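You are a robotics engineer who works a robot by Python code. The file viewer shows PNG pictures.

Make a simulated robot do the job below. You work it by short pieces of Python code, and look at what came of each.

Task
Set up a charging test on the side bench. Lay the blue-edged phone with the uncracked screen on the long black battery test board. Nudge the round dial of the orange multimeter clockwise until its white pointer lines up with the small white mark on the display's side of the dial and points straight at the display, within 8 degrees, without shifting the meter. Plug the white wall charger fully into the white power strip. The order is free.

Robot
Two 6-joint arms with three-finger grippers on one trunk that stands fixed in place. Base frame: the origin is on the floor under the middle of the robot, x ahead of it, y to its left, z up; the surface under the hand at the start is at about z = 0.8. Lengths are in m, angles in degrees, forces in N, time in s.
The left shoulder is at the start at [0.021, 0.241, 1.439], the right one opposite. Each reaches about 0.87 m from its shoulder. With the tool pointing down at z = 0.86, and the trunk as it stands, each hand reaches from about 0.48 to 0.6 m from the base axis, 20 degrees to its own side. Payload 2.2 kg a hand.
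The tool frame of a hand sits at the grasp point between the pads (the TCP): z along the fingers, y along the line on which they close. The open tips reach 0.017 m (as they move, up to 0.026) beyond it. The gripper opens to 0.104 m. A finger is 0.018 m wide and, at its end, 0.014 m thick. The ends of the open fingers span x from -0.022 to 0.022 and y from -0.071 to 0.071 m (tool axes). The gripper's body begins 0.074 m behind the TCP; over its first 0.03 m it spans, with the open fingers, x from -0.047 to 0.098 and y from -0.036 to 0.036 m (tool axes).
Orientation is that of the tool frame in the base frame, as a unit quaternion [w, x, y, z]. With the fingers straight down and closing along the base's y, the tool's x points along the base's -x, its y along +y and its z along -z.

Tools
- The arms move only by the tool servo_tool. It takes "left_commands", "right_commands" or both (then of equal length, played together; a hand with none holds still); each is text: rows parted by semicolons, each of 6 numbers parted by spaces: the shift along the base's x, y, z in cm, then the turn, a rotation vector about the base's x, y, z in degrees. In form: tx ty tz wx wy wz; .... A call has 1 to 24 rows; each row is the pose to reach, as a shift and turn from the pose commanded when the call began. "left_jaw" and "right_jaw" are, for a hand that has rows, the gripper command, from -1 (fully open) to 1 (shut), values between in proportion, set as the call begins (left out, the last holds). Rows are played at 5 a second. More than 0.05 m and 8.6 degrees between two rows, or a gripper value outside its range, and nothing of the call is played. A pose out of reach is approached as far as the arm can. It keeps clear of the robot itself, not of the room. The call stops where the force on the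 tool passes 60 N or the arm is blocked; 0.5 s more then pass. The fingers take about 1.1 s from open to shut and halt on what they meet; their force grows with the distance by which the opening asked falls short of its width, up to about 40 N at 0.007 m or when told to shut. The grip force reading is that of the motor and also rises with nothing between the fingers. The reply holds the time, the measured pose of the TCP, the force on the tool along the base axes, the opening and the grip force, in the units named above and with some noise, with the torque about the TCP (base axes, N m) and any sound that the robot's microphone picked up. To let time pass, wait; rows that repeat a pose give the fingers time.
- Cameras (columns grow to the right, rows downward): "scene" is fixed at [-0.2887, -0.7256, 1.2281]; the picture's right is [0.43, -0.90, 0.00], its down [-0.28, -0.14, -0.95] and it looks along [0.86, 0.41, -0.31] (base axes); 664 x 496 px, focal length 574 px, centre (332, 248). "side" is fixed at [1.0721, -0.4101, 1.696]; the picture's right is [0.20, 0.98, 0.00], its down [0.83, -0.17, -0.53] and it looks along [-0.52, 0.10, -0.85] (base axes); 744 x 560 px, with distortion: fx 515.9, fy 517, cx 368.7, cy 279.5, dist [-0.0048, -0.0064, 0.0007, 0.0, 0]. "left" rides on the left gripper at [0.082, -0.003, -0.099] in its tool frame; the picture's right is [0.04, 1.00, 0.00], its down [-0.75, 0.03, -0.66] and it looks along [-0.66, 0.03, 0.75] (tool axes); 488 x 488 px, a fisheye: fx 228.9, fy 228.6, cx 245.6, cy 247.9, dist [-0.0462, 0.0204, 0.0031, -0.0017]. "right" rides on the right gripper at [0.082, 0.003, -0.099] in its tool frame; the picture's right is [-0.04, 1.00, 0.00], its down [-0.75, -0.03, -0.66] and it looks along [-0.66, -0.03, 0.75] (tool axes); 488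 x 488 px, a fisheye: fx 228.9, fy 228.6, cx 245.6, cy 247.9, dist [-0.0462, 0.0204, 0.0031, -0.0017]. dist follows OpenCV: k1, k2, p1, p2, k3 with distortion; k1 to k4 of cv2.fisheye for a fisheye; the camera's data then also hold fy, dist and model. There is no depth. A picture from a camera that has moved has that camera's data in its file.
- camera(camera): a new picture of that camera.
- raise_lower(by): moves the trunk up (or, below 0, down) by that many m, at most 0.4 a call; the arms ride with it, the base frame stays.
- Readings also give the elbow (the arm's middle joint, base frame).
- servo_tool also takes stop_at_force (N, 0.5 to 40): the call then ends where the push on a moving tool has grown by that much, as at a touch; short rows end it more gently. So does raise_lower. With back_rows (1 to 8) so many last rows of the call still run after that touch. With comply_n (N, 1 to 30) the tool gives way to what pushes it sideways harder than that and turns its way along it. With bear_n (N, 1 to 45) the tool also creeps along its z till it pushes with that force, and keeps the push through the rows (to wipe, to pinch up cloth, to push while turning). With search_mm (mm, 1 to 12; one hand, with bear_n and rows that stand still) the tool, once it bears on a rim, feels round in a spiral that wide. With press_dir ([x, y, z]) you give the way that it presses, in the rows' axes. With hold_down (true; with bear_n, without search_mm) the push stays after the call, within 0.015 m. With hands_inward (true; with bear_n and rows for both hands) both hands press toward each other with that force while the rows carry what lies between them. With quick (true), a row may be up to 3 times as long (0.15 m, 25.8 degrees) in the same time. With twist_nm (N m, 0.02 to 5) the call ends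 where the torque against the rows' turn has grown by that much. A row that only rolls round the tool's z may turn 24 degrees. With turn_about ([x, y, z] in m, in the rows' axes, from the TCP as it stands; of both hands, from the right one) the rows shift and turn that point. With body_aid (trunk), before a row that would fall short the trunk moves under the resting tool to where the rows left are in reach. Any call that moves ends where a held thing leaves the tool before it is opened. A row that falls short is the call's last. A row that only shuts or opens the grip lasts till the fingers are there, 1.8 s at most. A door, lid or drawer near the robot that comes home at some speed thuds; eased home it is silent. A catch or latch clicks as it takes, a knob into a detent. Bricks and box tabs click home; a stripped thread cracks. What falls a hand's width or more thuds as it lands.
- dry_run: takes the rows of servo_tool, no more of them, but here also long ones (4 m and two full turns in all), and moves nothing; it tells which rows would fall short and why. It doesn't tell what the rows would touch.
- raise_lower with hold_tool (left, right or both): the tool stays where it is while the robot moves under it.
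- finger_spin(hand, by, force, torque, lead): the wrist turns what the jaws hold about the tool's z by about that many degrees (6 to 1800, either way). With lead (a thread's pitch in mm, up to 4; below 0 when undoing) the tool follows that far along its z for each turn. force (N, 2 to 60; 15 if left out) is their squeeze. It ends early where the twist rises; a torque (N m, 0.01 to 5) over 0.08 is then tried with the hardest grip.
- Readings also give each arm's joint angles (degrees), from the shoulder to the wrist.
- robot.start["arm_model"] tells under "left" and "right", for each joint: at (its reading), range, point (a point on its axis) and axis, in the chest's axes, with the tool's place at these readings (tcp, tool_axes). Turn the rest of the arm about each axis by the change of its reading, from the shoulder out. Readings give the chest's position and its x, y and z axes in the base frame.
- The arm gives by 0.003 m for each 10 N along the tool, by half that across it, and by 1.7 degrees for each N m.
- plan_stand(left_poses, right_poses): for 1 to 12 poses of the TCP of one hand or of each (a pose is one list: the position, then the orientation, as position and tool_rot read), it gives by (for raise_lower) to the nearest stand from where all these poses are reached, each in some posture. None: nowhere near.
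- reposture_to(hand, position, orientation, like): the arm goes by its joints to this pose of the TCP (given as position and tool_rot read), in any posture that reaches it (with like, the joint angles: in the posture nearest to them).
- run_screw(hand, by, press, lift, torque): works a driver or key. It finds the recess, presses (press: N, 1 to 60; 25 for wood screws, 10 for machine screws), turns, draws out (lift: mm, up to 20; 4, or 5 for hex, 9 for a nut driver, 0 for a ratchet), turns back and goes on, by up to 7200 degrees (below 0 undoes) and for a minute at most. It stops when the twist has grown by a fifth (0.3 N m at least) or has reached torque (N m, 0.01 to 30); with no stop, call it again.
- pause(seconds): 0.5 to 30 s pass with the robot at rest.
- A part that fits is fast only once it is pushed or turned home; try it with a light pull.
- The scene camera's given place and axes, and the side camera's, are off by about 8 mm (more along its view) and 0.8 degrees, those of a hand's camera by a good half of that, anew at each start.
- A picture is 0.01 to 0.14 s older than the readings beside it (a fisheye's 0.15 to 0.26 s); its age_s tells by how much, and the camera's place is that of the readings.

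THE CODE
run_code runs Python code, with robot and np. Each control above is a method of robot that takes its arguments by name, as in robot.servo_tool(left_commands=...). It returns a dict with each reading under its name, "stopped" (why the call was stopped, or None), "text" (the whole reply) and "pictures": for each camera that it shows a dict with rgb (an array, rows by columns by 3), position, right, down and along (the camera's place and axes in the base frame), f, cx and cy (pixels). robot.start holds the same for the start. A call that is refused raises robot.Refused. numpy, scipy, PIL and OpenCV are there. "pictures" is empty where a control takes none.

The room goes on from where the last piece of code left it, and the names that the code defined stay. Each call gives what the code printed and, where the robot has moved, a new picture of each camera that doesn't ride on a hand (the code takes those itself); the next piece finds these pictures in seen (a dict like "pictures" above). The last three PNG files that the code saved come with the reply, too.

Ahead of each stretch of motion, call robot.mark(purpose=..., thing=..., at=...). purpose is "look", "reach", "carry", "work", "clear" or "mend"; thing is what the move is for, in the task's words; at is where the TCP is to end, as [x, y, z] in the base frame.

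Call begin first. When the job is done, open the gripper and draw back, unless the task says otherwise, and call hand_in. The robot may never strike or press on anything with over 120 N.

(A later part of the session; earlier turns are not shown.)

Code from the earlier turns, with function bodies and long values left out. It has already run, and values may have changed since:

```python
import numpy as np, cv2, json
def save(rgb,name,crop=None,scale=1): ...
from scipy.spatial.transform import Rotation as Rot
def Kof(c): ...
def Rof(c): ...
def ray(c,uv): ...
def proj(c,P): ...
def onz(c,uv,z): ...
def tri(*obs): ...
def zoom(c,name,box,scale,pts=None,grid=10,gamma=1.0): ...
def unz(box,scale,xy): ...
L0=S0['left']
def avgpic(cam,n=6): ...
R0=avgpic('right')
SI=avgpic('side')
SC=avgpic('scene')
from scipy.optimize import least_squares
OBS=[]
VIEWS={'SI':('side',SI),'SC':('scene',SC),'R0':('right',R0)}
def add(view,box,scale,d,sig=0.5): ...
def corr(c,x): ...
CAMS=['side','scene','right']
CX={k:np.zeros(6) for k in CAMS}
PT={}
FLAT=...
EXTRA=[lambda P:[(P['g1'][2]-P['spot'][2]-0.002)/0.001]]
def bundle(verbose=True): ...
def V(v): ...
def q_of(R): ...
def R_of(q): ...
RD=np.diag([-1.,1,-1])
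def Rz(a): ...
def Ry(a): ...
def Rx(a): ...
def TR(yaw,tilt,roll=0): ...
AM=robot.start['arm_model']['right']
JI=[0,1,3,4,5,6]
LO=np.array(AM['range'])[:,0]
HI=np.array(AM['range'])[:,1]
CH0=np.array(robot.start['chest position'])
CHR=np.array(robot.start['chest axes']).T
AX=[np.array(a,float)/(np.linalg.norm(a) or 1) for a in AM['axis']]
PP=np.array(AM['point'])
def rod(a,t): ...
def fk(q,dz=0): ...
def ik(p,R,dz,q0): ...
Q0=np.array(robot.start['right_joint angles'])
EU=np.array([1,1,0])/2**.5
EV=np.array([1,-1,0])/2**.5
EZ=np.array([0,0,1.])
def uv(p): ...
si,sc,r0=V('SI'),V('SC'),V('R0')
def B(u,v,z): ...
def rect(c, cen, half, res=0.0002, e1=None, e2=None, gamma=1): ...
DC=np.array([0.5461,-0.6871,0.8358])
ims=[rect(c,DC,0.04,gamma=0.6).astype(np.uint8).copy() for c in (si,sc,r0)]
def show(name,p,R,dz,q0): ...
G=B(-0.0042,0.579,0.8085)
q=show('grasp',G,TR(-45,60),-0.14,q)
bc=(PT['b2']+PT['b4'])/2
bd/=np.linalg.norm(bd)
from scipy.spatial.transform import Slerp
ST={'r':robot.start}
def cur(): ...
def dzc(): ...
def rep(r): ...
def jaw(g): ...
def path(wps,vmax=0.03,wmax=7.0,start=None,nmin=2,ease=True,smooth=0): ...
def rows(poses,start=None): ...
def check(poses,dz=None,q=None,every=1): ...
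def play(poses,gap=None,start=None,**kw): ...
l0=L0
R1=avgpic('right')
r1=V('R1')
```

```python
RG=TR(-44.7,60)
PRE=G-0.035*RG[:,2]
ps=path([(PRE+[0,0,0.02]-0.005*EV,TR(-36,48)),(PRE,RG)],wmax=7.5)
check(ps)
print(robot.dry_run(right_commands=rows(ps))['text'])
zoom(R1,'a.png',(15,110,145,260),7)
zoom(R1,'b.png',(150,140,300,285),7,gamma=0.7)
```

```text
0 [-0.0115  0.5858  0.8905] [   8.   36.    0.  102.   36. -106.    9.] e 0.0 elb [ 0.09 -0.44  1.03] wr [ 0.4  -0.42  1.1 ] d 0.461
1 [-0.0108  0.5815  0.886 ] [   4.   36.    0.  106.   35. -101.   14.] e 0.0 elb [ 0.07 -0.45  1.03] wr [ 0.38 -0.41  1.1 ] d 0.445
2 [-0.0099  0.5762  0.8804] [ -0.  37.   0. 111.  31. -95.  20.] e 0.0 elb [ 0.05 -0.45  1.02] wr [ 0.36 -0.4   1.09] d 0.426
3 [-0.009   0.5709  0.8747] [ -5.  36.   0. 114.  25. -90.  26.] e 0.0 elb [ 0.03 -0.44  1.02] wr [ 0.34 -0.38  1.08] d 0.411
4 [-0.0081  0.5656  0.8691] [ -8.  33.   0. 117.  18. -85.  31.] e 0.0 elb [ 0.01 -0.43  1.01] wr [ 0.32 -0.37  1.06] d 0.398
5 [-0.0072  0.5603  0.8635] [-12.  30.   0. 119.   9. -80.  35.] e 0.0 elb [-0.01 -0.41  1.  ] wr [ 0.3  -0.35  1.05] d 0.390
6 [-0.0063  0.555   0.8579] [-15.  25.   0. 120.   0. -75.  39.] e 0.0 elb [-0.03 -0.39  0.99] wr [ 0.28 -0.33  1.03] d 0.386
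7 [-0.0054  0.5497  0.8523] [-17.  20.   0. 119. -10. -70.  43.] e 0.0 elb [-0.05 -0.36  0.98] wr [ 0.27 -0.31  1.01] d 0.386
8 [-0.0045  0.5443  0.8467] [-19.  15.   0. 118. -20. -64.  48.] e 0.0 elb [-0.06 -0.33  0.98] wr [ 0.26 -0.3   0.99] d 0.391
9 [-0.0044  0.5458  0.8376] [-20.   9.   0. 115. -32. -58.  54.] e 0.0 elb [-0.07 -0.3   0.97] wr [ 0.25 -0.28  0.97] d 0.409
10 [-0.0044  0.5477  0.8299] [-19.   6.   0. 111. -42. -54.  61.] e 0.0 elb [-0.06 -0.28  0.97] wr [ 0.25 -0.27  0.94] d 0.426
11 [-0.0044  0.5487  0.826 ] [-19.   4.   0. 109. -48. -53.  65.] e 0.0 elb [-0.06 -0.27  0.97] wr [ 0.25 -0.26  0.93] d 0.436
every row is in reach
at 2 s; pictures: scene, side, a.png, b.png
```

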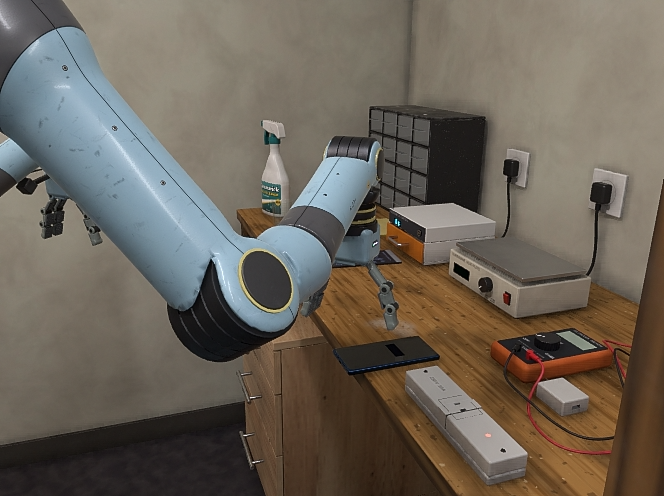

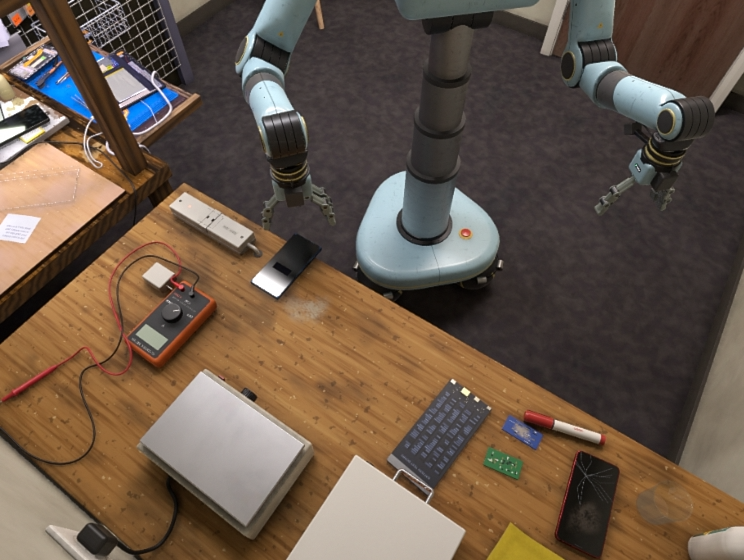

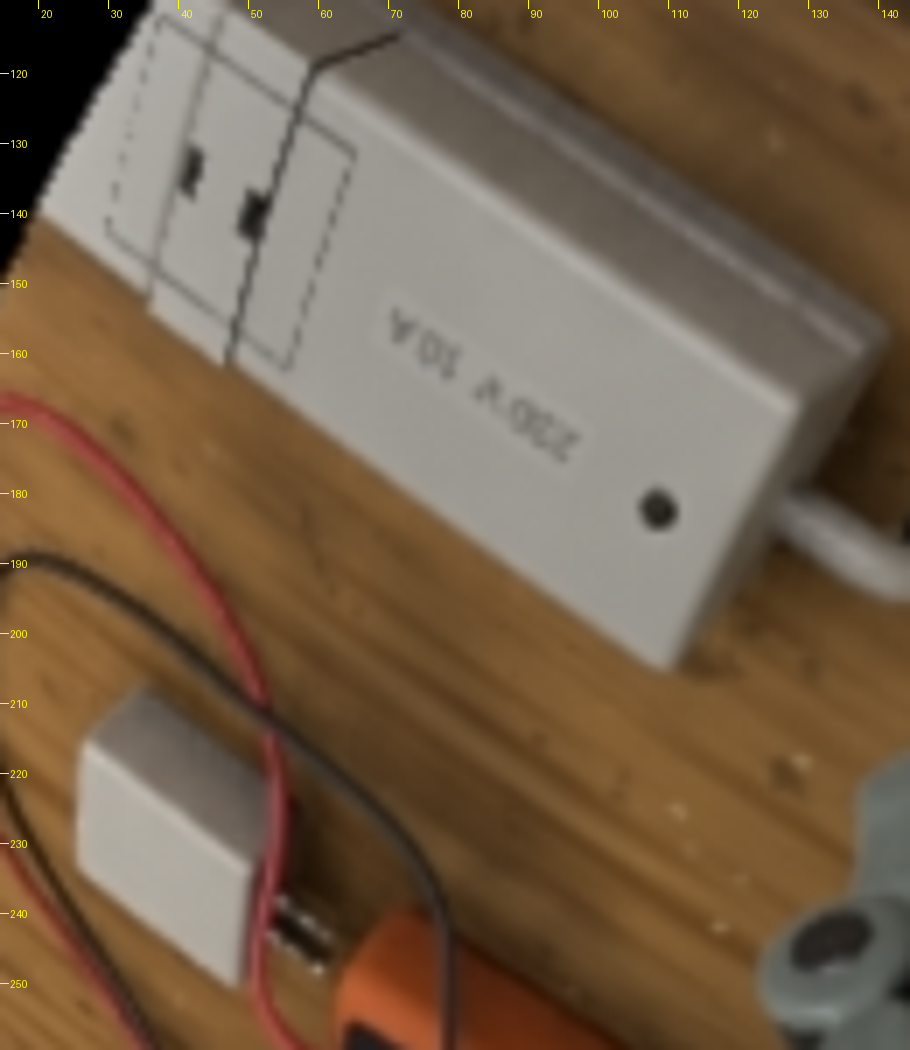

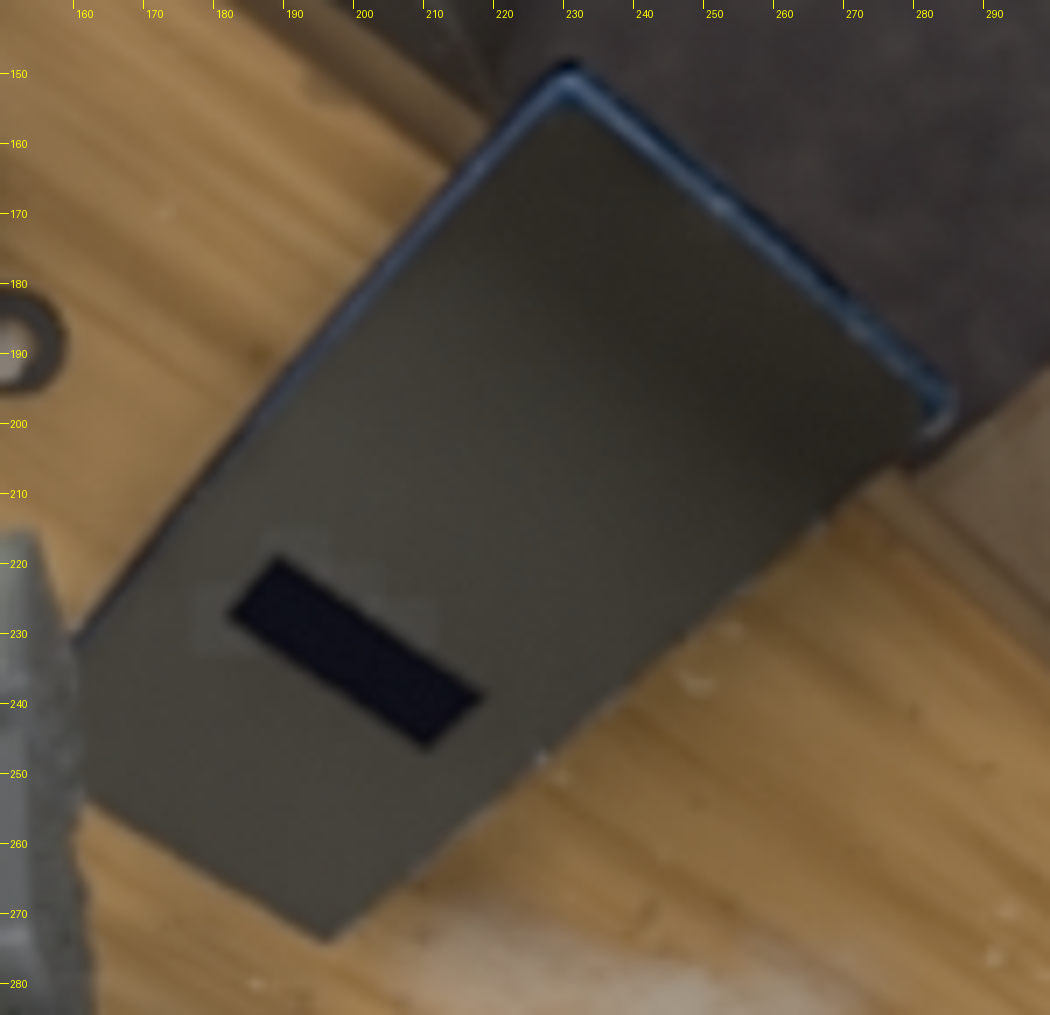

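```python
add('R1',(15,110),7,dict(slot1=(191,171),slot2=(253,215),scr2=(658,509)),0.35)
add('R1',(15,110),7,dict(sC=(669,676),sD=(802,404),c1=(82,738),c2=(77,866),c3=(237,992)),0.8)
add('R1',(150,140),7,dict(k1=(277,553),k2=(486,697),k3=(427,751),k4=(225,613)),0.4)
add('R1',(150,140),7,dict(p1=(568,78),p2=(958,410),p3=(328,945)),1.2)
robot.mark(purpose='reach',thing='blue-edged phone',at=G.tolist())
play(ps,gap=0.086)
R2=avgpic('right');VIEWS['R2']=('right',R2)
bundle()
zoom(R2,'a.png',(0,0,488,488),2,pts=proj(V('R2'),list(PT.values())),grid=50,gamma=0.7)
zoom(R2,'b.png',(140,170,380,330),5,pts=proj(V('R2'),[PT['p1'],PT['p2']]),gamma=0.6)
for n in ['p1','p2','p3','p4','spot']: print(n,uv(PT[n]))
print(uv(V('R2')['position']))
```

```text
t 5.1 stop None | p [ 0.3858 -0.3911  0.8251] uv [-0.0037  0.5494  0.8251] | z [ 0.6141 -0.6119 -0.4985] y [0.7062 0.708  0.0009] | F [-0.3, -0.4, -0.7] M [-0.03, -0.01, -0.03] gap 0.0858 grip 0.2 q [-18.4, 4.2, 0.0, 108.9, -48.0, -52.6, 65.4] dz -0.141
    ["right joints allow a turn about the tool's z of: [100.0, -230.0]"]
side [-0.7084  1.7031  8.0523] [-0.1089 -0.0502  0.0421]
scene [-0.0595  1.4196 -3.2604] [ 0.1684  0.1533 -0.4145]
right [ 0.4097  1.0598 -2.0509] [-0.0793  0.2098  0.0881]
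{'SI': {'rms': 0.23640039316136344}, 'SC': {'u2': [-1.0, 0.7], 'rms': 0.3296201513932633}, 'R0': {'rms': 0.23257003062691803}, 'R1': {'rms': 0.2631399747790596}}
p1 [-0.0375  0.5775  0.8017]
p2 [0.032  0.577  0.8018]
p3 [0.0313 0.7245 0.8017]
p4 [-0.0389  0.7241  0.8017]
spot [-0.2516  0.608   0.7927]
[0.0002 0.4204 0.803 ]
at 5 s; pictures: scene, side, a.png, b.png
```

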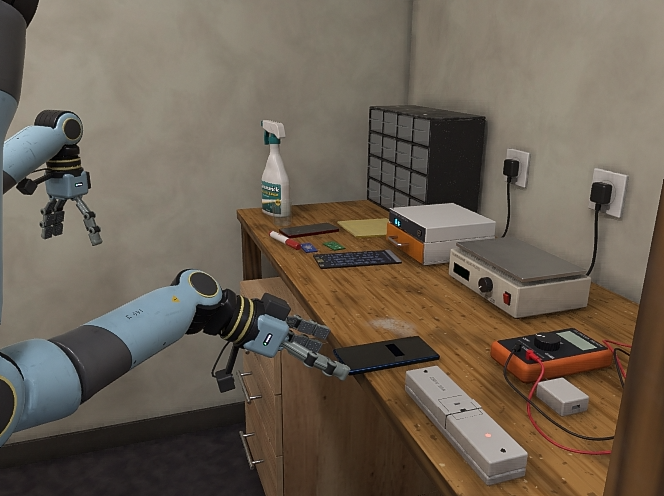

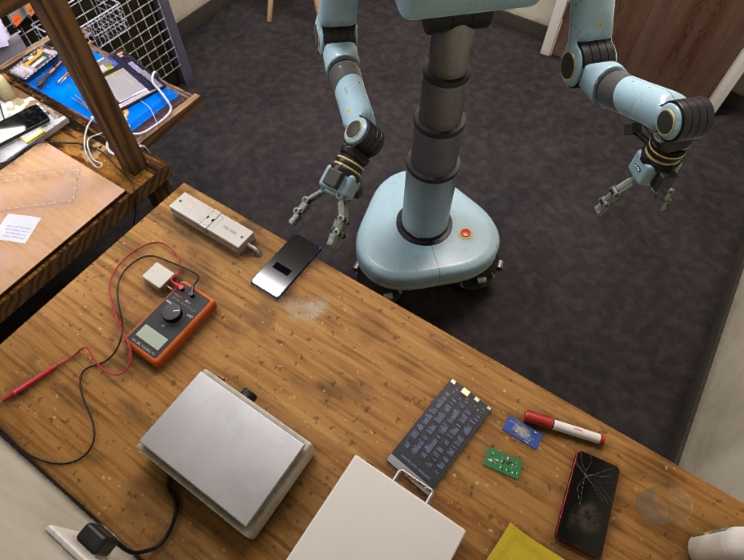

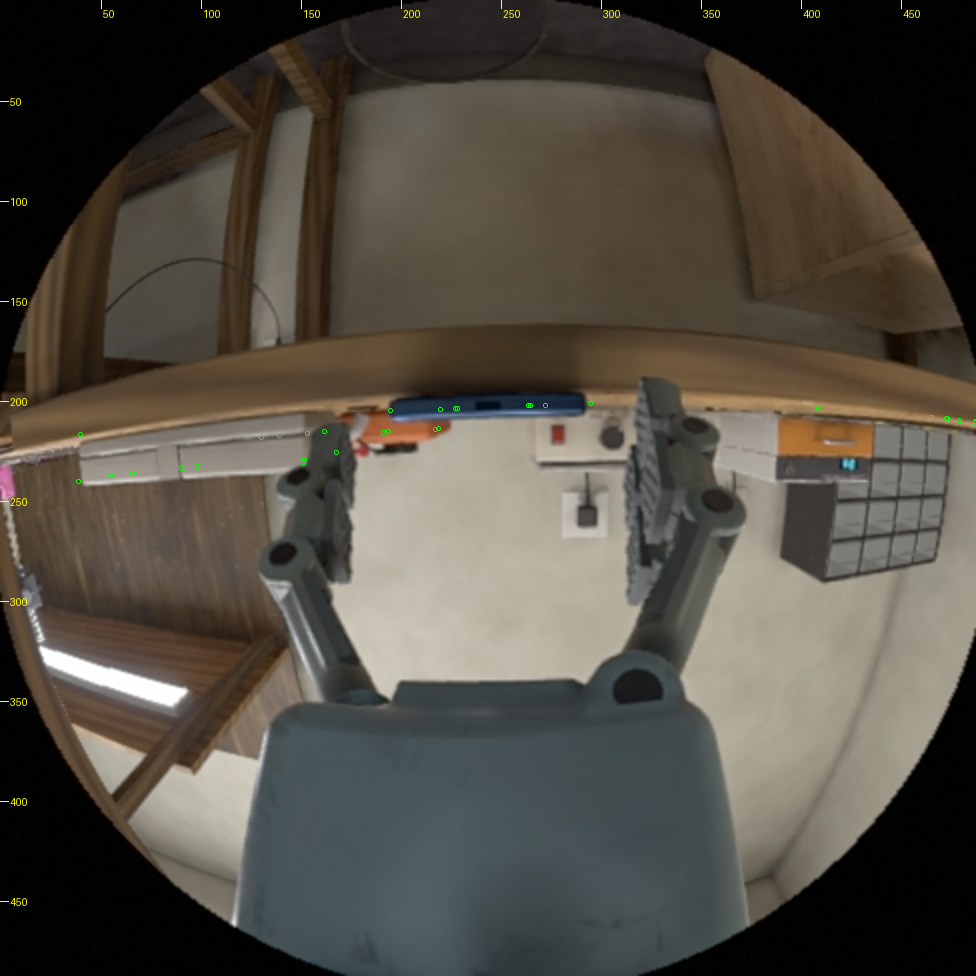

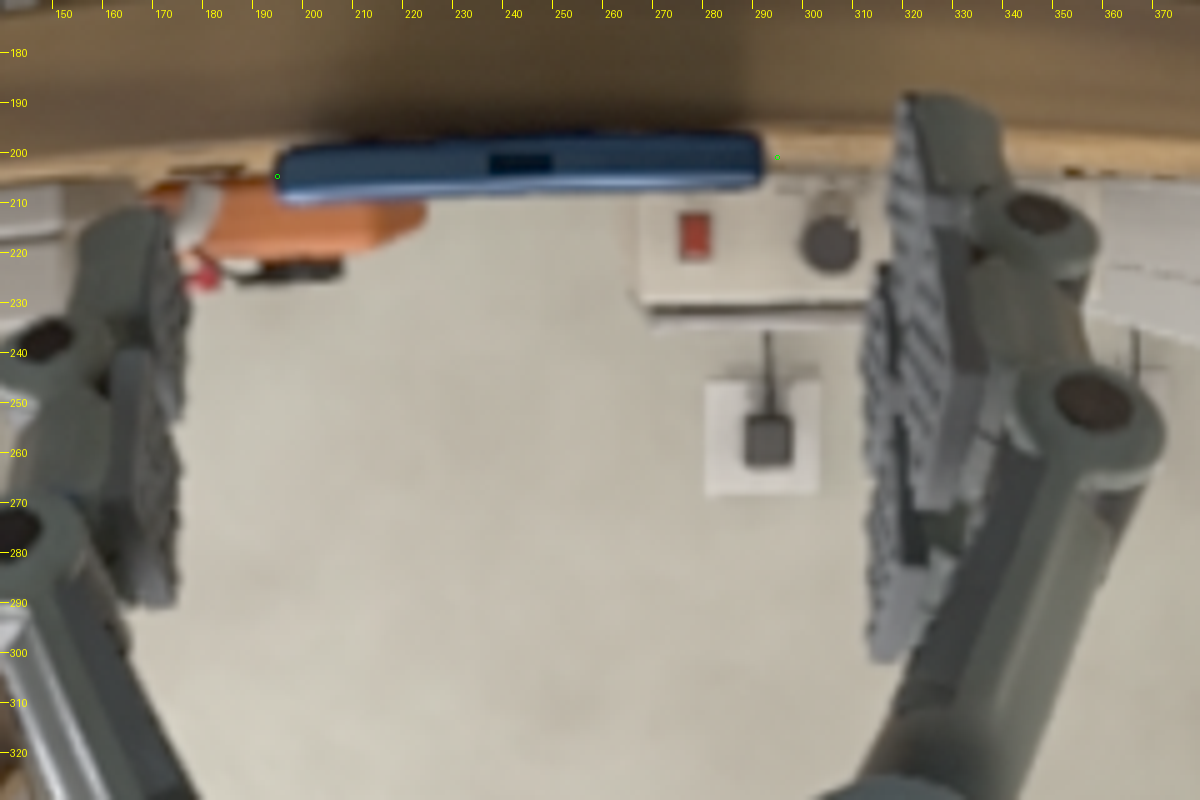

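```python
SC2=avgpic('scene');SI2=avgpic('side')
zoom(SC2,'a.png',(360,95,640,325),4.5)
zoom(R2,'b.png',(260,195,485,300),5.5,gamma=0.7)
zoom(R2,'c.png',(25,195,185,255),8,gamma=0.7)
```

```text
at 5 s; pictures: a.png, b.png, c.png
```

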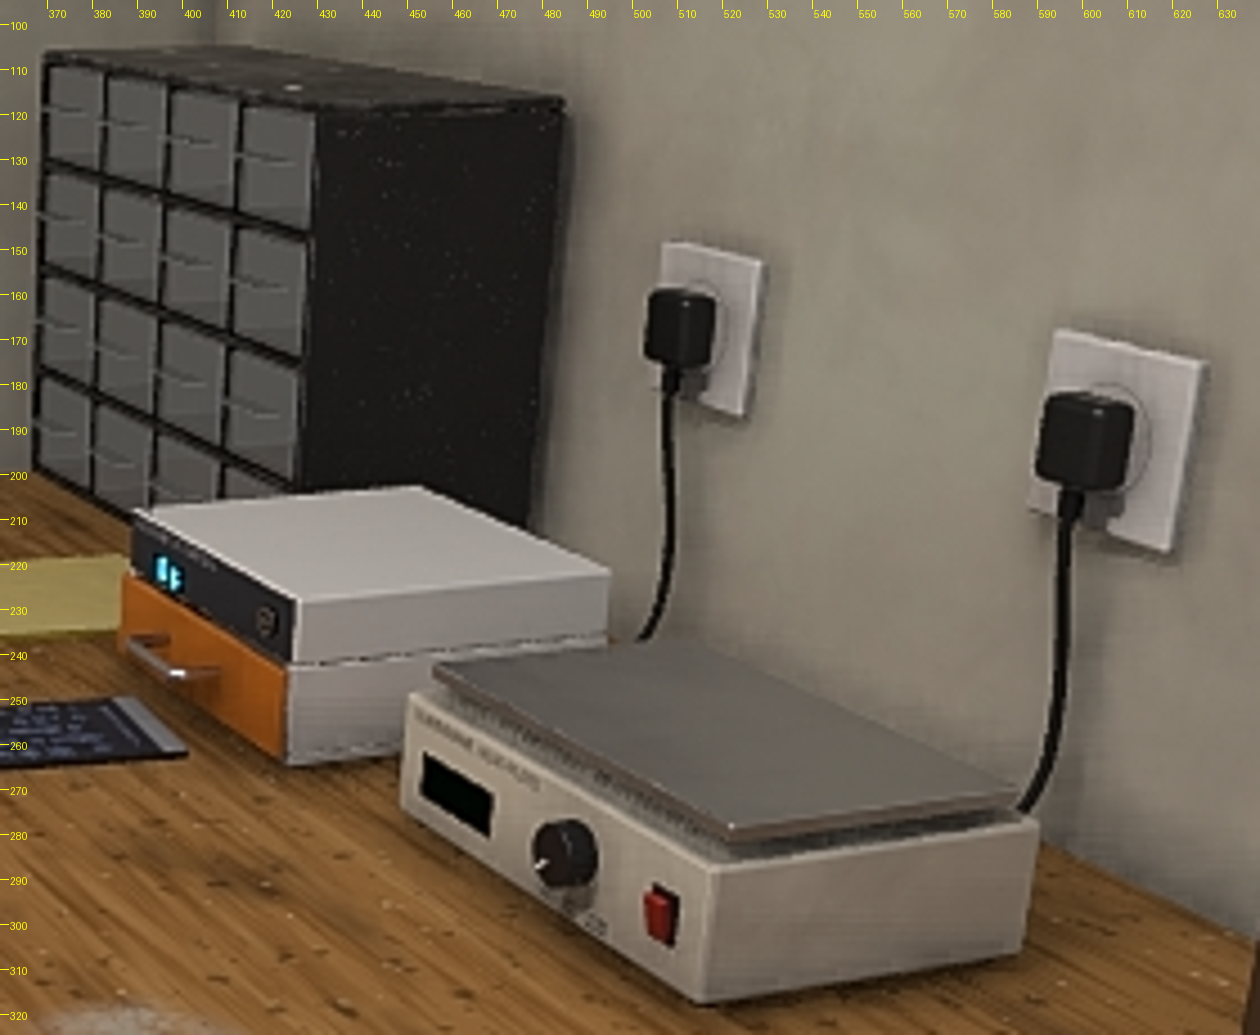

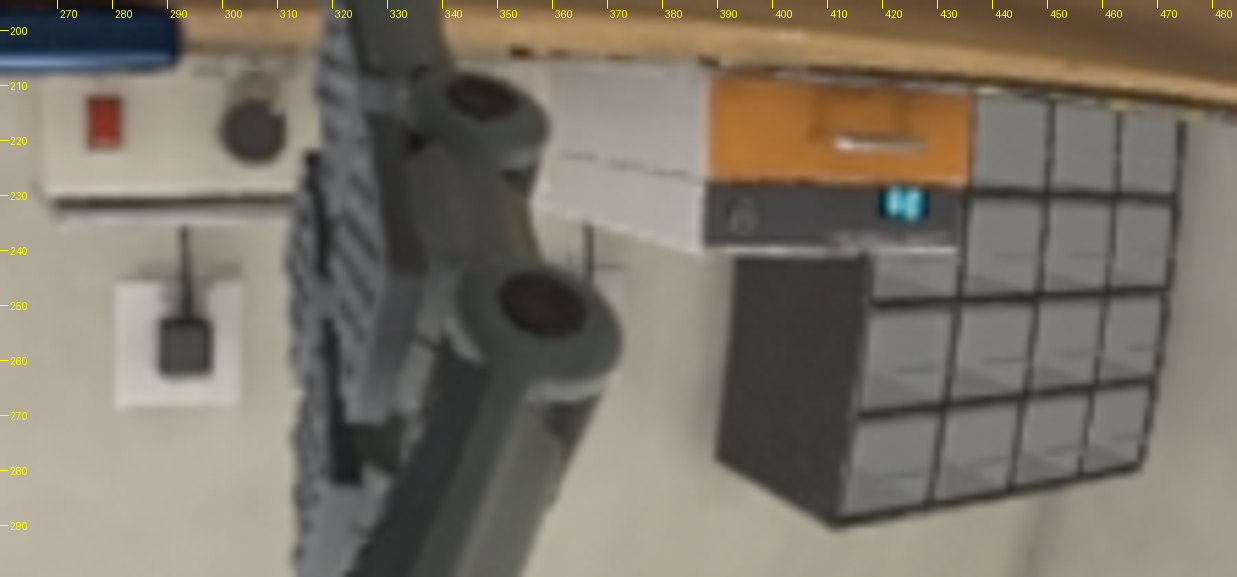

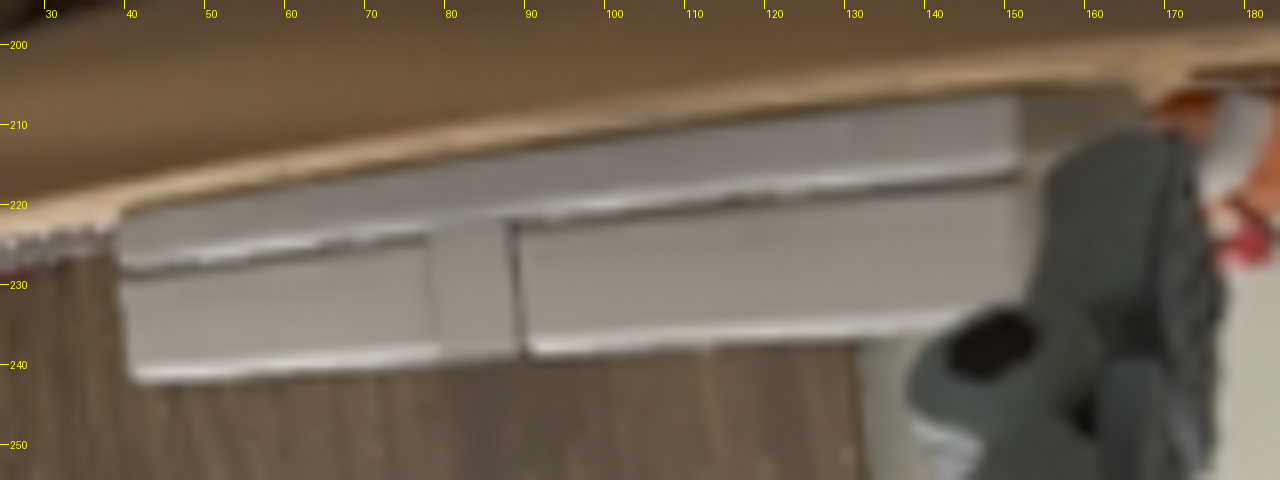

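```python
add('SC',(360,95),4.5,dict(w1=(1201,365),w2=(1054,330),w3=(1028,511),w4=(1165,552),sw=(654,916),cab1=(320,105),cab2=(568,99),cab3=(44,51),uv1=(297,601),uv2=(132,510),uvd=(169,574),uvb=(266,621)),0.6)
add('R2',(260,195),5.5,dict(w1=(116,409),w2=(242,405),w3=(241,280),w4=(115,283),sw=(105,122),cab1=(835,531),cab2=(716,458),cab3=(1144,470),uv1=(702,254),uv2=(960,255),uvd=(904,203),uvb=(742,214)),0.6)
add('R2',(25,195),8,dict(sA=(129,384)),0.7)
add('R2',(140,170),5,dict(p1=(275,203),p2=(767,186)),1.0)
OBS.append(('SI','uv1',(356.5,455.0),0.8));OBS.append(('SI','uv2',unz((370,360),4,(383,684)),0.8))
bundle()
for n in ['p1','p2','p3','p4','spot','b1','b2','b4','slot1','slot2','c1','c2','c3','c4']: print(n,uv(PT[n]))
r2=V('R2');print(uv(r2['position']))
def onv(c,px,v):
    o,d=ray(c,px);return o+d*(v-o@EV)/(d@EV)
def onu(c,px,u):
    o,d=ray(c,px);return o+d*(u-o@EU)/(d@EU)
print('phone end',[uv(onv(r2,unz((140,170),5,x),0.5775)) for x in [(521,164),(520,135),(522,192),(275,175),(766,160)]])
print('edge',[uv(onv(r2,unz((140,170),5,x),0.598)) for x in [(830,130),(830,168)]])
p,R=cur()
def tool2w(pts): return [p+R@np.array(x) for x in pts]
g=0.0858/2;zt=0.022
fp=tool2w([(x,y,z) for z in (zt,zt-0.01,zt-0.02) for x,y in [(0.022,g),(0.004,g),(-0.004,g),(-0.022,g),(0.009,-g),(-0.009,-g)]])
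zoom(R2,'b.png',(140,170,380,330),5,pts=proj(r2,fp+[PT['p1'],PT['p2']]),gamma=0.6)
zoom(SC2,'a.png',(270,300,390,400),9,pts=proj(V('SC'),fp+[PT['p1'],PT['p2']]),gamma=0.6)
```

```text
side [ 0.1149 -1.8805  9.5068] [-0.0123 -0.1786 -0.142 ]
scene [ 1.4975  0.7028 -4.2483] [ 0.3074  0.0028 -0.6353]
right [-0.8632  2.2681 -6.9579] [-0.0181  0.4076 -0.085 ]
{'SI': {'rms': 0.23132286272305796}, 'SC': {'u2': [-1.0, 0.7], 'uv2': [0.5, -0.9], 'rms': 0.3169230870816233}, 'R0': {'rms': 0.24054030684551805}, 'R1': {'rms': 0.2582231944122223}, 'R2': {'uv2': [0.3, -1.4], 'rms': 0.38946047629533576}}
p1 [-0.0398  0.5764  0.8061]
p2 [0.0301 0.5755 0.8061]
p3 [0.0294 0.7227 0.8063]
p4 [-0.0406  0.7226  0.8064]
spot [-0.2536  0.6074  0.7979]
b1 [0.3951 0.6758 0.8025]
b2 [0.4822 0.6841 0.8026]
b4 [0.3758 0.8605 0.8026]
slot1 [-0.2079  0.6599  0.829 ]
slot2 [-0.1935  0.6599  0.8289]
c1 [-0.221   0.799   0.8191]
c2 [-0.2213  0.8394  0.8194]
c3 [-0.1709  0.84    0.8195]
c4 [-0.1711  0.7982  0.8193]
[-0.001   0.4154  0.8032]
phone end [array([-0.0043,  0.5775,  0.8019]), array([-0.0043,  0.5775,  0.7977]), array([-0.0042,  0.5775,  0.8059]), array([-0.0398,  0.5775,  0.8017]), array([0.0308, 0.5775, 0.8019])]
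edge [array([0.0456, 0.598 , 0.7968]), array([0.0455, 0.598 , 0.8031])]
at 5 s; pictures: b.png, a.png
```

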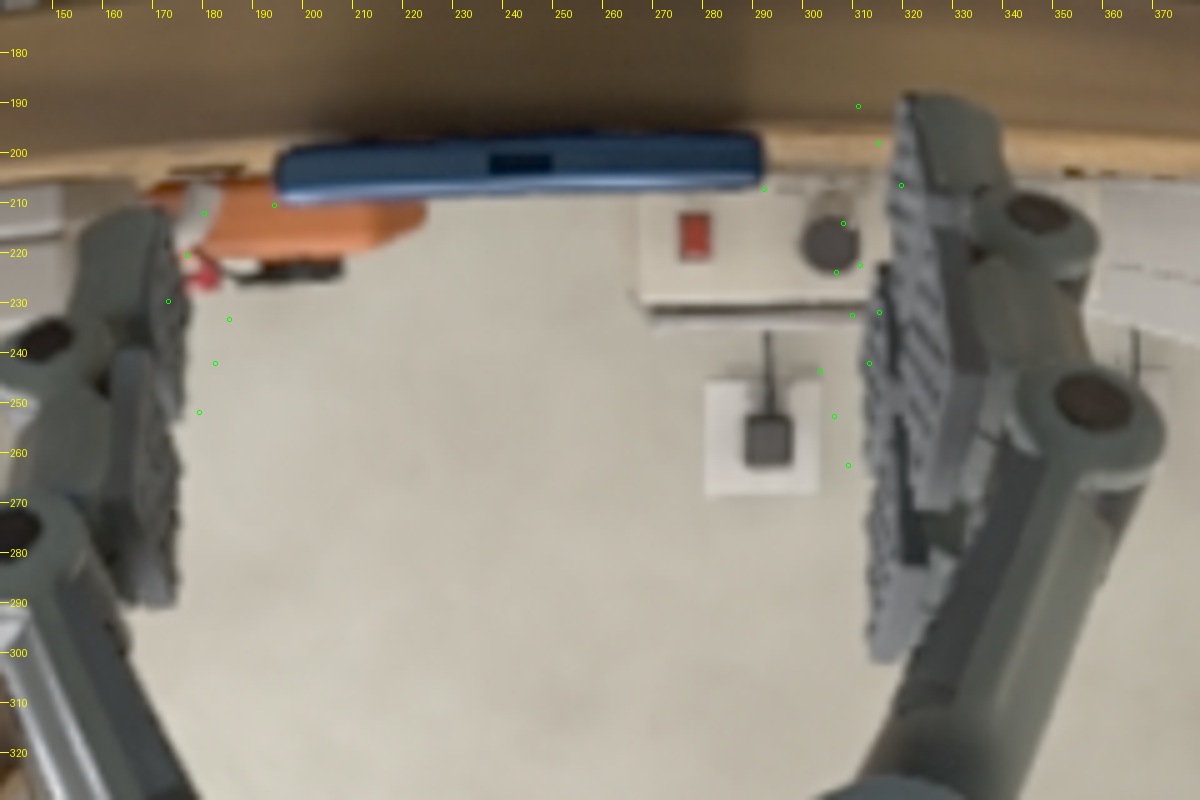

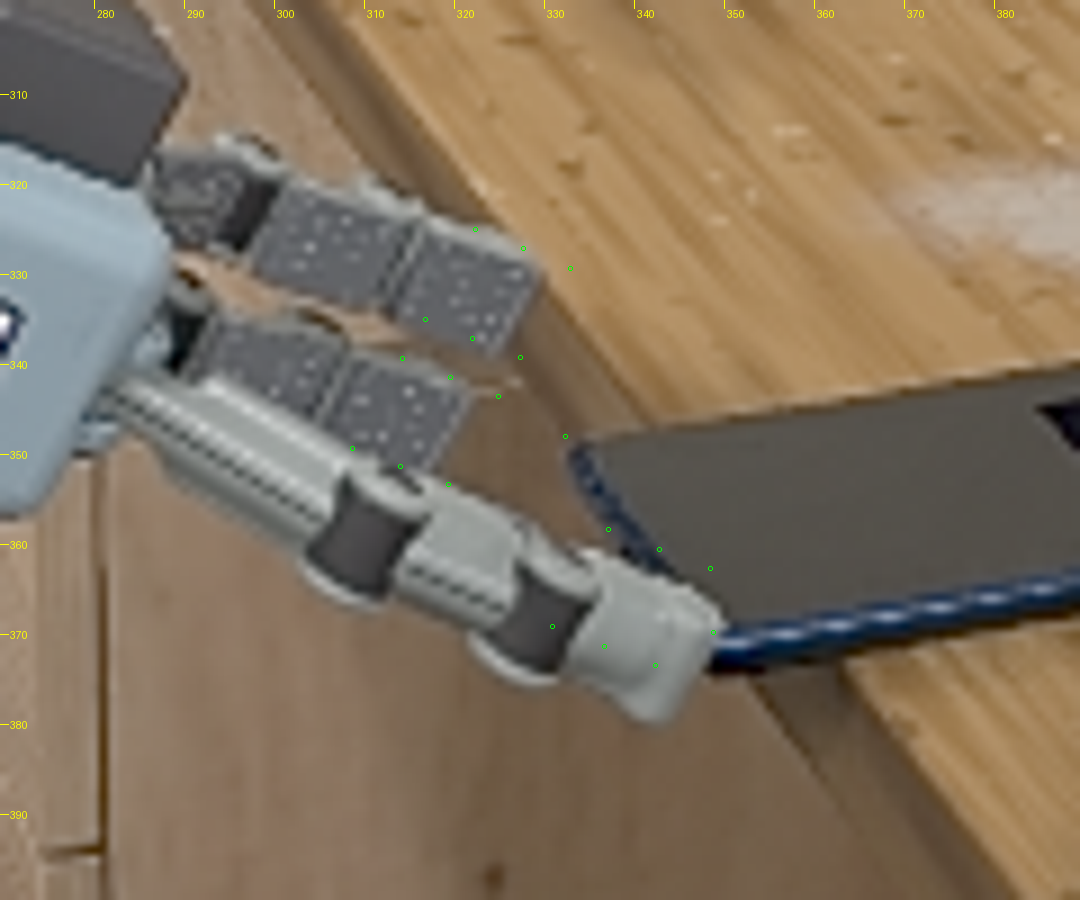

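```python
ST2=ST['r']
def blob(c,px,rad=3,dark=True,it=4):
    g=np.asarray(c['rgb']).astype(float).mean(2);x,y=px
    for _ in range(it):
        X,Y=np.meshgrid(np.arange(int(x-rad-1),int(x+rad+3)),np.arange(int(y-rad-1),int(y+rad+3)))
        v=g[Y,X];m=np.clip(rad+.5-np.hypot(X-x,Y-y),0,1)
        v=-v if dark else v
        lo=np.percentile(v[m>0],30);hi=v[m>0].max()
        w=np.clip((v-lo)/(hi-lo)-0.35,0,0.4)*m
        x,y=(w*X).sum()/w.sum(),(w*Y).sum()/w.sum()
    return (x,y)
zoom(R0,'a.png',(110,180,400,370),4.2,gamma=0.6)
zoom(SC2,'b.png',(10,110,120,255),7,gamma=0.7)
zoom(SI2,'c.png',(275,150,375,255),9,gamma=0.6)
```

```text
at 5 s; pictures: a.png, b.png, c.png
```

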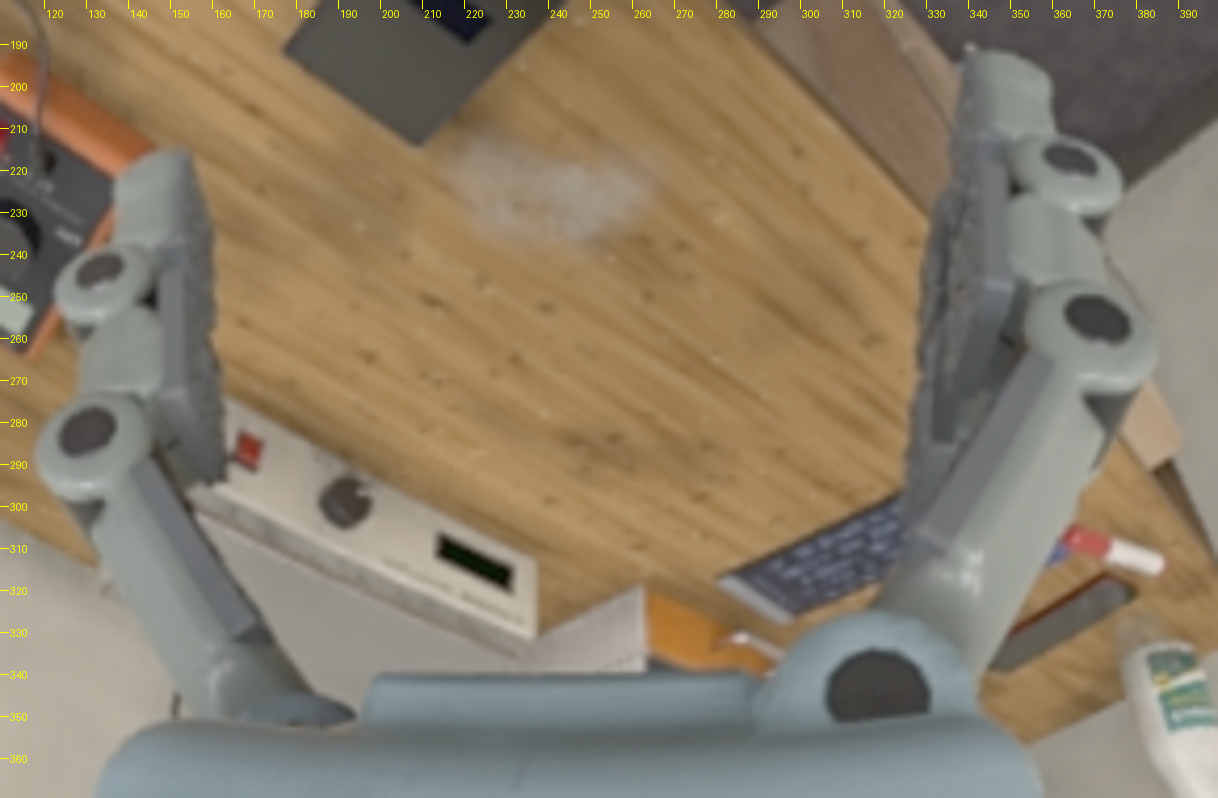

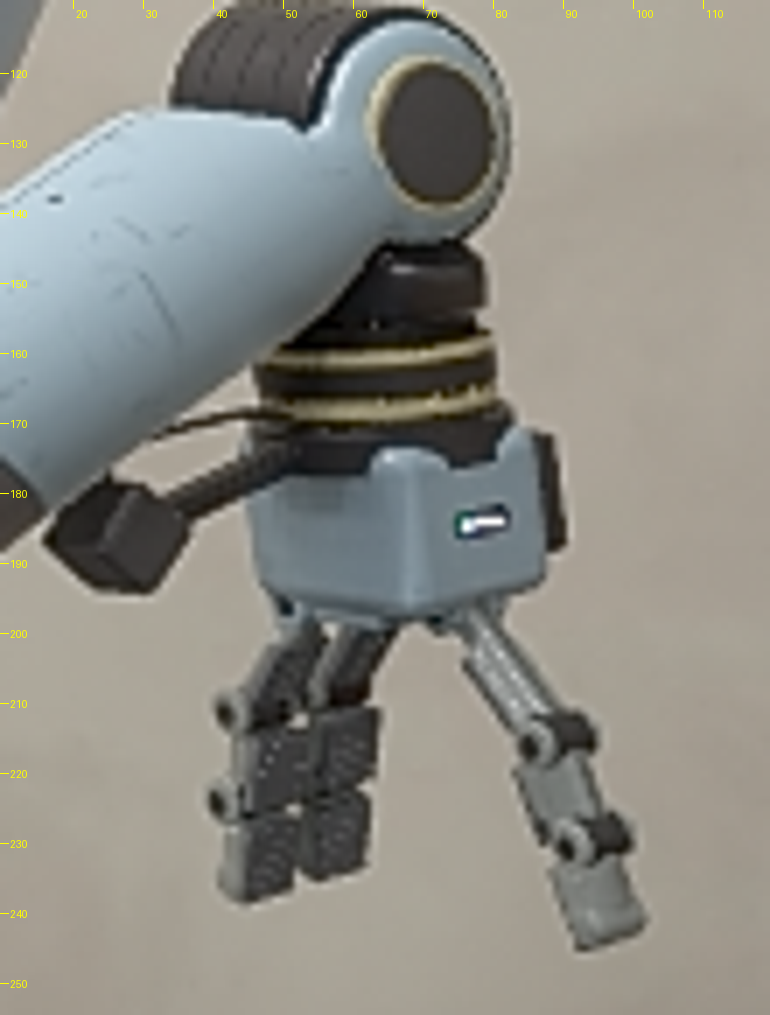

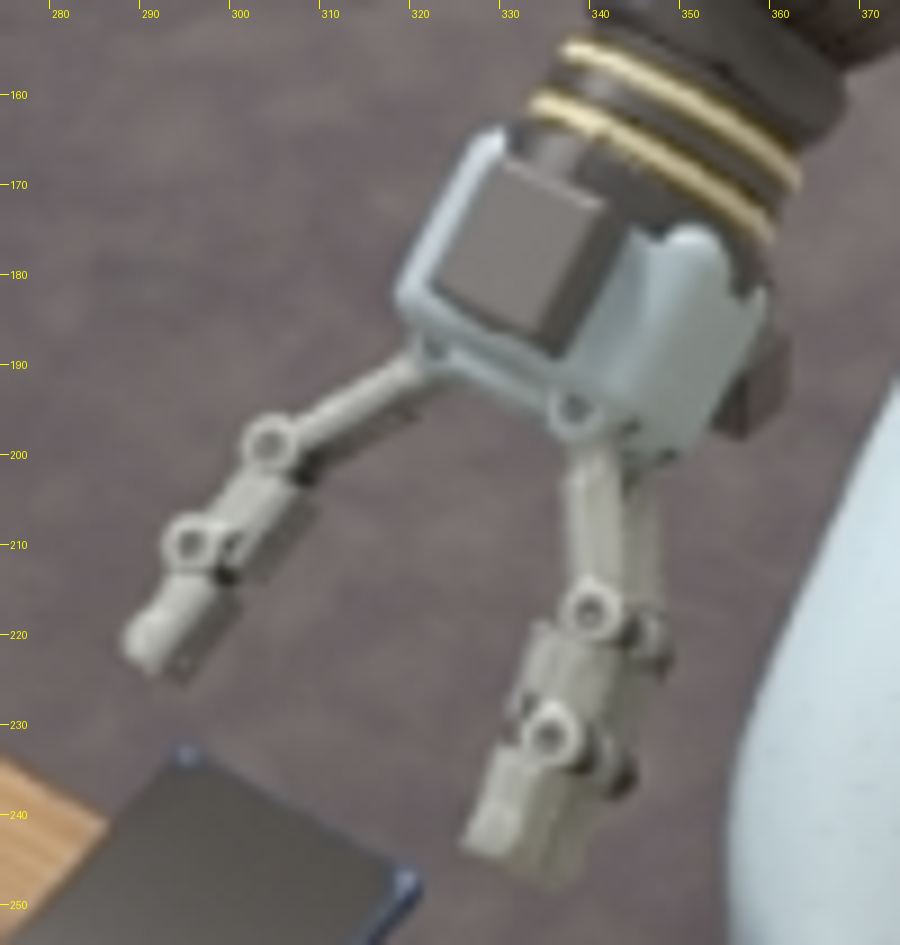

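```python
VIEWS['SC2']=('scene',SC2);VIEWS['SI2']=('side',SI2)
TOBS=[]
def hp(r,h='right'): return (np.array(r[h+'_position']),R_of(r[h+'_tool_rot']),r[h+'_finger_gap'])
def tadd(view,pose,box,scale,d,sig=0.4):
    for k,xy in d.items(): TOBS.append((view,k,unz(box,scale,xy),sig,pose))
# names: f/t (finger side/thumb), b/p/d (base, proximal, distal), P/M (+x/-x face)
tadd('R0',hp(robot.start),(110,180),4.2,dict(tdP=(99,270),tpP=(87,431),fdP=(1070,159),fpP=(1098,318),fbP=(878,692)),0.6)
tadd('R2',hp(ST2),(140,170),5,dict(tdP=(46,340),fdP=(1038,214),fpP=(1094,402)),0.6)
tadd('SC',hp(robot.start),(280,10),4.5,dict(fpP=(136,781),fdP=(107,870),fbP=(231,673),tpP=(487,810),tdP=(514,910)))
tadd('SC',hp(robot.start,'left'),(0,20),6,dict(fpP=(190,737),fdP=(183,822),fbP=(242,633),tpP=(462,752),tdP=(494,846)),0.6)
tadd('SC2',hp(ST2,'left'),(10,110),7,dict(fpP=(225,713),fdP=(217,801),fbP=(286,607),tpP=(534,744),tdP=(567,845)),0.6)
tadd('SI2',hp(ST2),(275,150),9,dict(tpM=(270,443),tdM=(190,543),fbM=(575,408),fpM=(591,609),fdM=(549,734)),0.3)
FP=np.array([0.011,0.024,0.025,-0.07,0.045,0.012,0.012,0.025])
def zprox(fp,gap): return fp[3]+np.sqrt(max(fp[4]**2-(gap/2+fp[5]-fp[2])**2,1e-6))
def tpt(k,gap,fp):
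    sx=1 if k[2]=='P' else -1;sy=1 if k[0]=='f' else -1;x=sx*(fp[1] if k[0]=='f' else fp[0])
    if k[1]=='b': return np.array([x,sy*fp[2],fp[3]])
    if k[1]=='p': return np.array([x,sy*(gap/2+fp[5]),zprox(fp,gap)])
    return np.array([x,sy*(gap/2+fp[6]),zprox(fp,gap)+fp[7]])
def bundle(verbose=True):
    global FP
    from collections import Counter
    cnt=Counter(o[1] for o in OBS)
    names=sorted(k for k in cnt if cnt[k]>1)
    x0=np.concatenate([CX[k] for k in CAMS]+[FP]+[tri(*[(V(v),uv_) for v,k,uv_,s in OBS if k==n])[0] for n in names])
    nc=6*len(CAMS)+8
    byv={v:[o for o in OBS if o[0]==v and o[1] in names] for v in VIEWS}
    def res(x,det=False):
        cx={k:x[6*i:6*i+6] for i,k in enumerate(CAMS)};fp=x[nc-8:nc]
        P={n:x[nc+3*i:nc+3*i+3] for i,n in enumerate(names)}
        r=[];D={}
        for v,os in byv.items():
            ts=[o for o in TOBS if o[0]==v]
            if not os+ts: continue
            c=corr(VIEWS[v][1],cx[VIEWS[v][0]])
            W=[P[o[1]] for o in os]+[o[4][0]+o[4][1]@tpt(o[1],o[4][2],fp) for o in ts]
            e=proj(c,W)-np.array([o[2] for o in os+ts])
            if det:
                D[v]={o[1]:np.round(ee,1).tolist() for o,ee in zip(os+ts,e) if np.linalg.norm(ee)>1}
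                D[v]['rms']=round(float(np.sqrt((e**2).mean())),2)
            r+=list((e/np.array([o[3] for o in os+ts])[:,None]).ravel())
        for k in CAMS:
            s=0.6 if k in('right','left') else 1
            r+=list(cx[k][:3]/(np.array([.004,.004,.008])*s))+list(cx[k][3:]/(np.radians(.5)*s))
        for g in FLAT:
            z=np.array([P[n][2] for n in g if n in P]); r+=list((z-z.mean())/0.0005)
        for f in EXTRA: r+=f(P)
        return D if det else np.array(r)
    s=least_squares(res,x0,loss='soft_l1',f_scale=2,x_scale=0.001,max_nfev=30)
    for i,k in enumerate(CAMS): CX[k]=s.x[6*i:6*i+6]
    FP=s.x[nc-8:nc]
    for i,n in enumerate(names): PT[n]=s.x[nc+3*i:nc+3*i+3]
    if verbose:
        for k in CAMS: print(k,CX[k][:3]*1000,np.degrees(CX[k][3:]))
        print(res(s.x,True));print('FP',FP)
bundle()
def ztip(gap): return 0.017+zprox(FP,gap)-zprox(FP,0.1038)
print([(g,round(ztip(g),4)) for g in (0.086,0.07,0.05,0.04,0.03,0.0)])
for n in ['p1','p2','p3','p4','spot','b1','b2','b4','slot1','slot2','c1','c2','c3','c4']: print(n,uv(PT[n]))
r2=V('R2')
print('phone end',[uv(onv(r2,unz((140,170),5,x),uv(PT['p1'])[1])) for x in [(521,164),(520,135),(522,192),(275,175),(766,160)]])
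ZT=PT['spot'][2]
print('edge',[uv(onz(V('R1'),unz((150,140),7,x),ZT)) for x in [(450,165),(850,500)]],[uv(onz(V('R1'),unz((150,140),7,x),ZT-0.028)) for x in [(485,120),(900,470)]],uv(onz(V('SC2'),unz((270,300),9,(845,668)),ZT)))
```

```text
side [-3.2854 -3.2316  3.5405] [-0.1664 -0.0506  0.206 ]
scene [-3.8807 -2.264  -9.6665] [ 0.286   0.4278 -0.531 ]
right [-0.0953  3.5702 -7.499 ] [-0.0699 -0.0576  0.0576]
{'SI': {'rms': 0.26}, 'SC': {'u2': [-0.9, 0.8], 'uv2': [0.4, -1.1], 'rms': 0.31}, 'R0': {'fdP': [1.4, 0.8], 'fpP': [1.4, 0.7], 'rms': 0.43}, 'R1': {'p1': [-1.0, -0.3], 'rms': 0.38}, 'R2': {'uv1': [0.5, -1.1], 'uv2': [0.3, -1.8], 'tdP': [1.5, 0.1], 'fdP': [-1.3, 0.5], 'fpP': [-10.2, -1.4], 'rms': 1.81}, 'SC2': {'rms': 0.43}, 'SI2': {'tpM': [0.6, 1.0], 'fpM': [-2.0, -0.2], 'rms': 0.82}}
FP [ 0.0107  0.0231  0.0221 -0.0797  0.0483  0.0026  0.0121  0.0288]
[(0.086, np.float64(0.0234)), (0.07, np.float64(0.0269)), (0.05, np.float64(0.0292)), (0.04, np.float64(0.0295)), (0.03, np.float64(0.0293)), (0.0, np.float64(0.0254))]
p1 [-0.0403  0.5772  0.8075]
p2 [0.03   0.577  0.8075]
p3 [0.0285 0.7248 0.8076]
p4 [-0.0418  0.7243  0.8077]
spot [-0.2546  0.6072  0.7992]
b1 [0.3958 0.6802 0.8043]
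b2 [0.4832 0.6892 0.8044]
b4 [0.3752 0.8655 0.8044]
slot1 [-0.2091  0.6603  0.8303]
slot2 [-0.1946  0.6603  0.8302]
c1 [-0.2234  0.8     0.8206]
c2 [-0.2241  0.8407  0.821 ]
c3 [-0.1734  0.8415  0.8211]
c4 [-0.1733  0.7995  0.8209]
phone end [array([-0.0047,  0.5772,  0.8032]), array([-0.0047,  0.5772,  0.799 ]), array([-0.0048,  0.5772,  0.8072]), array([-0.0404,  0.5772,  0.8028]), array([0.0303, 0.5772, 0.8034])]
edge [array([-0.0418,  0.5984,  0.7992]), array([0.0342, 0.5997, 0.7992])] [array([-0.0388,  0.5994,  0.7712]), array([0.0503, 0.6001, 0.7712])] [-0.0434  0.5987  0.7992]
at 5 s; pictures: none, as the robot has not moved
```

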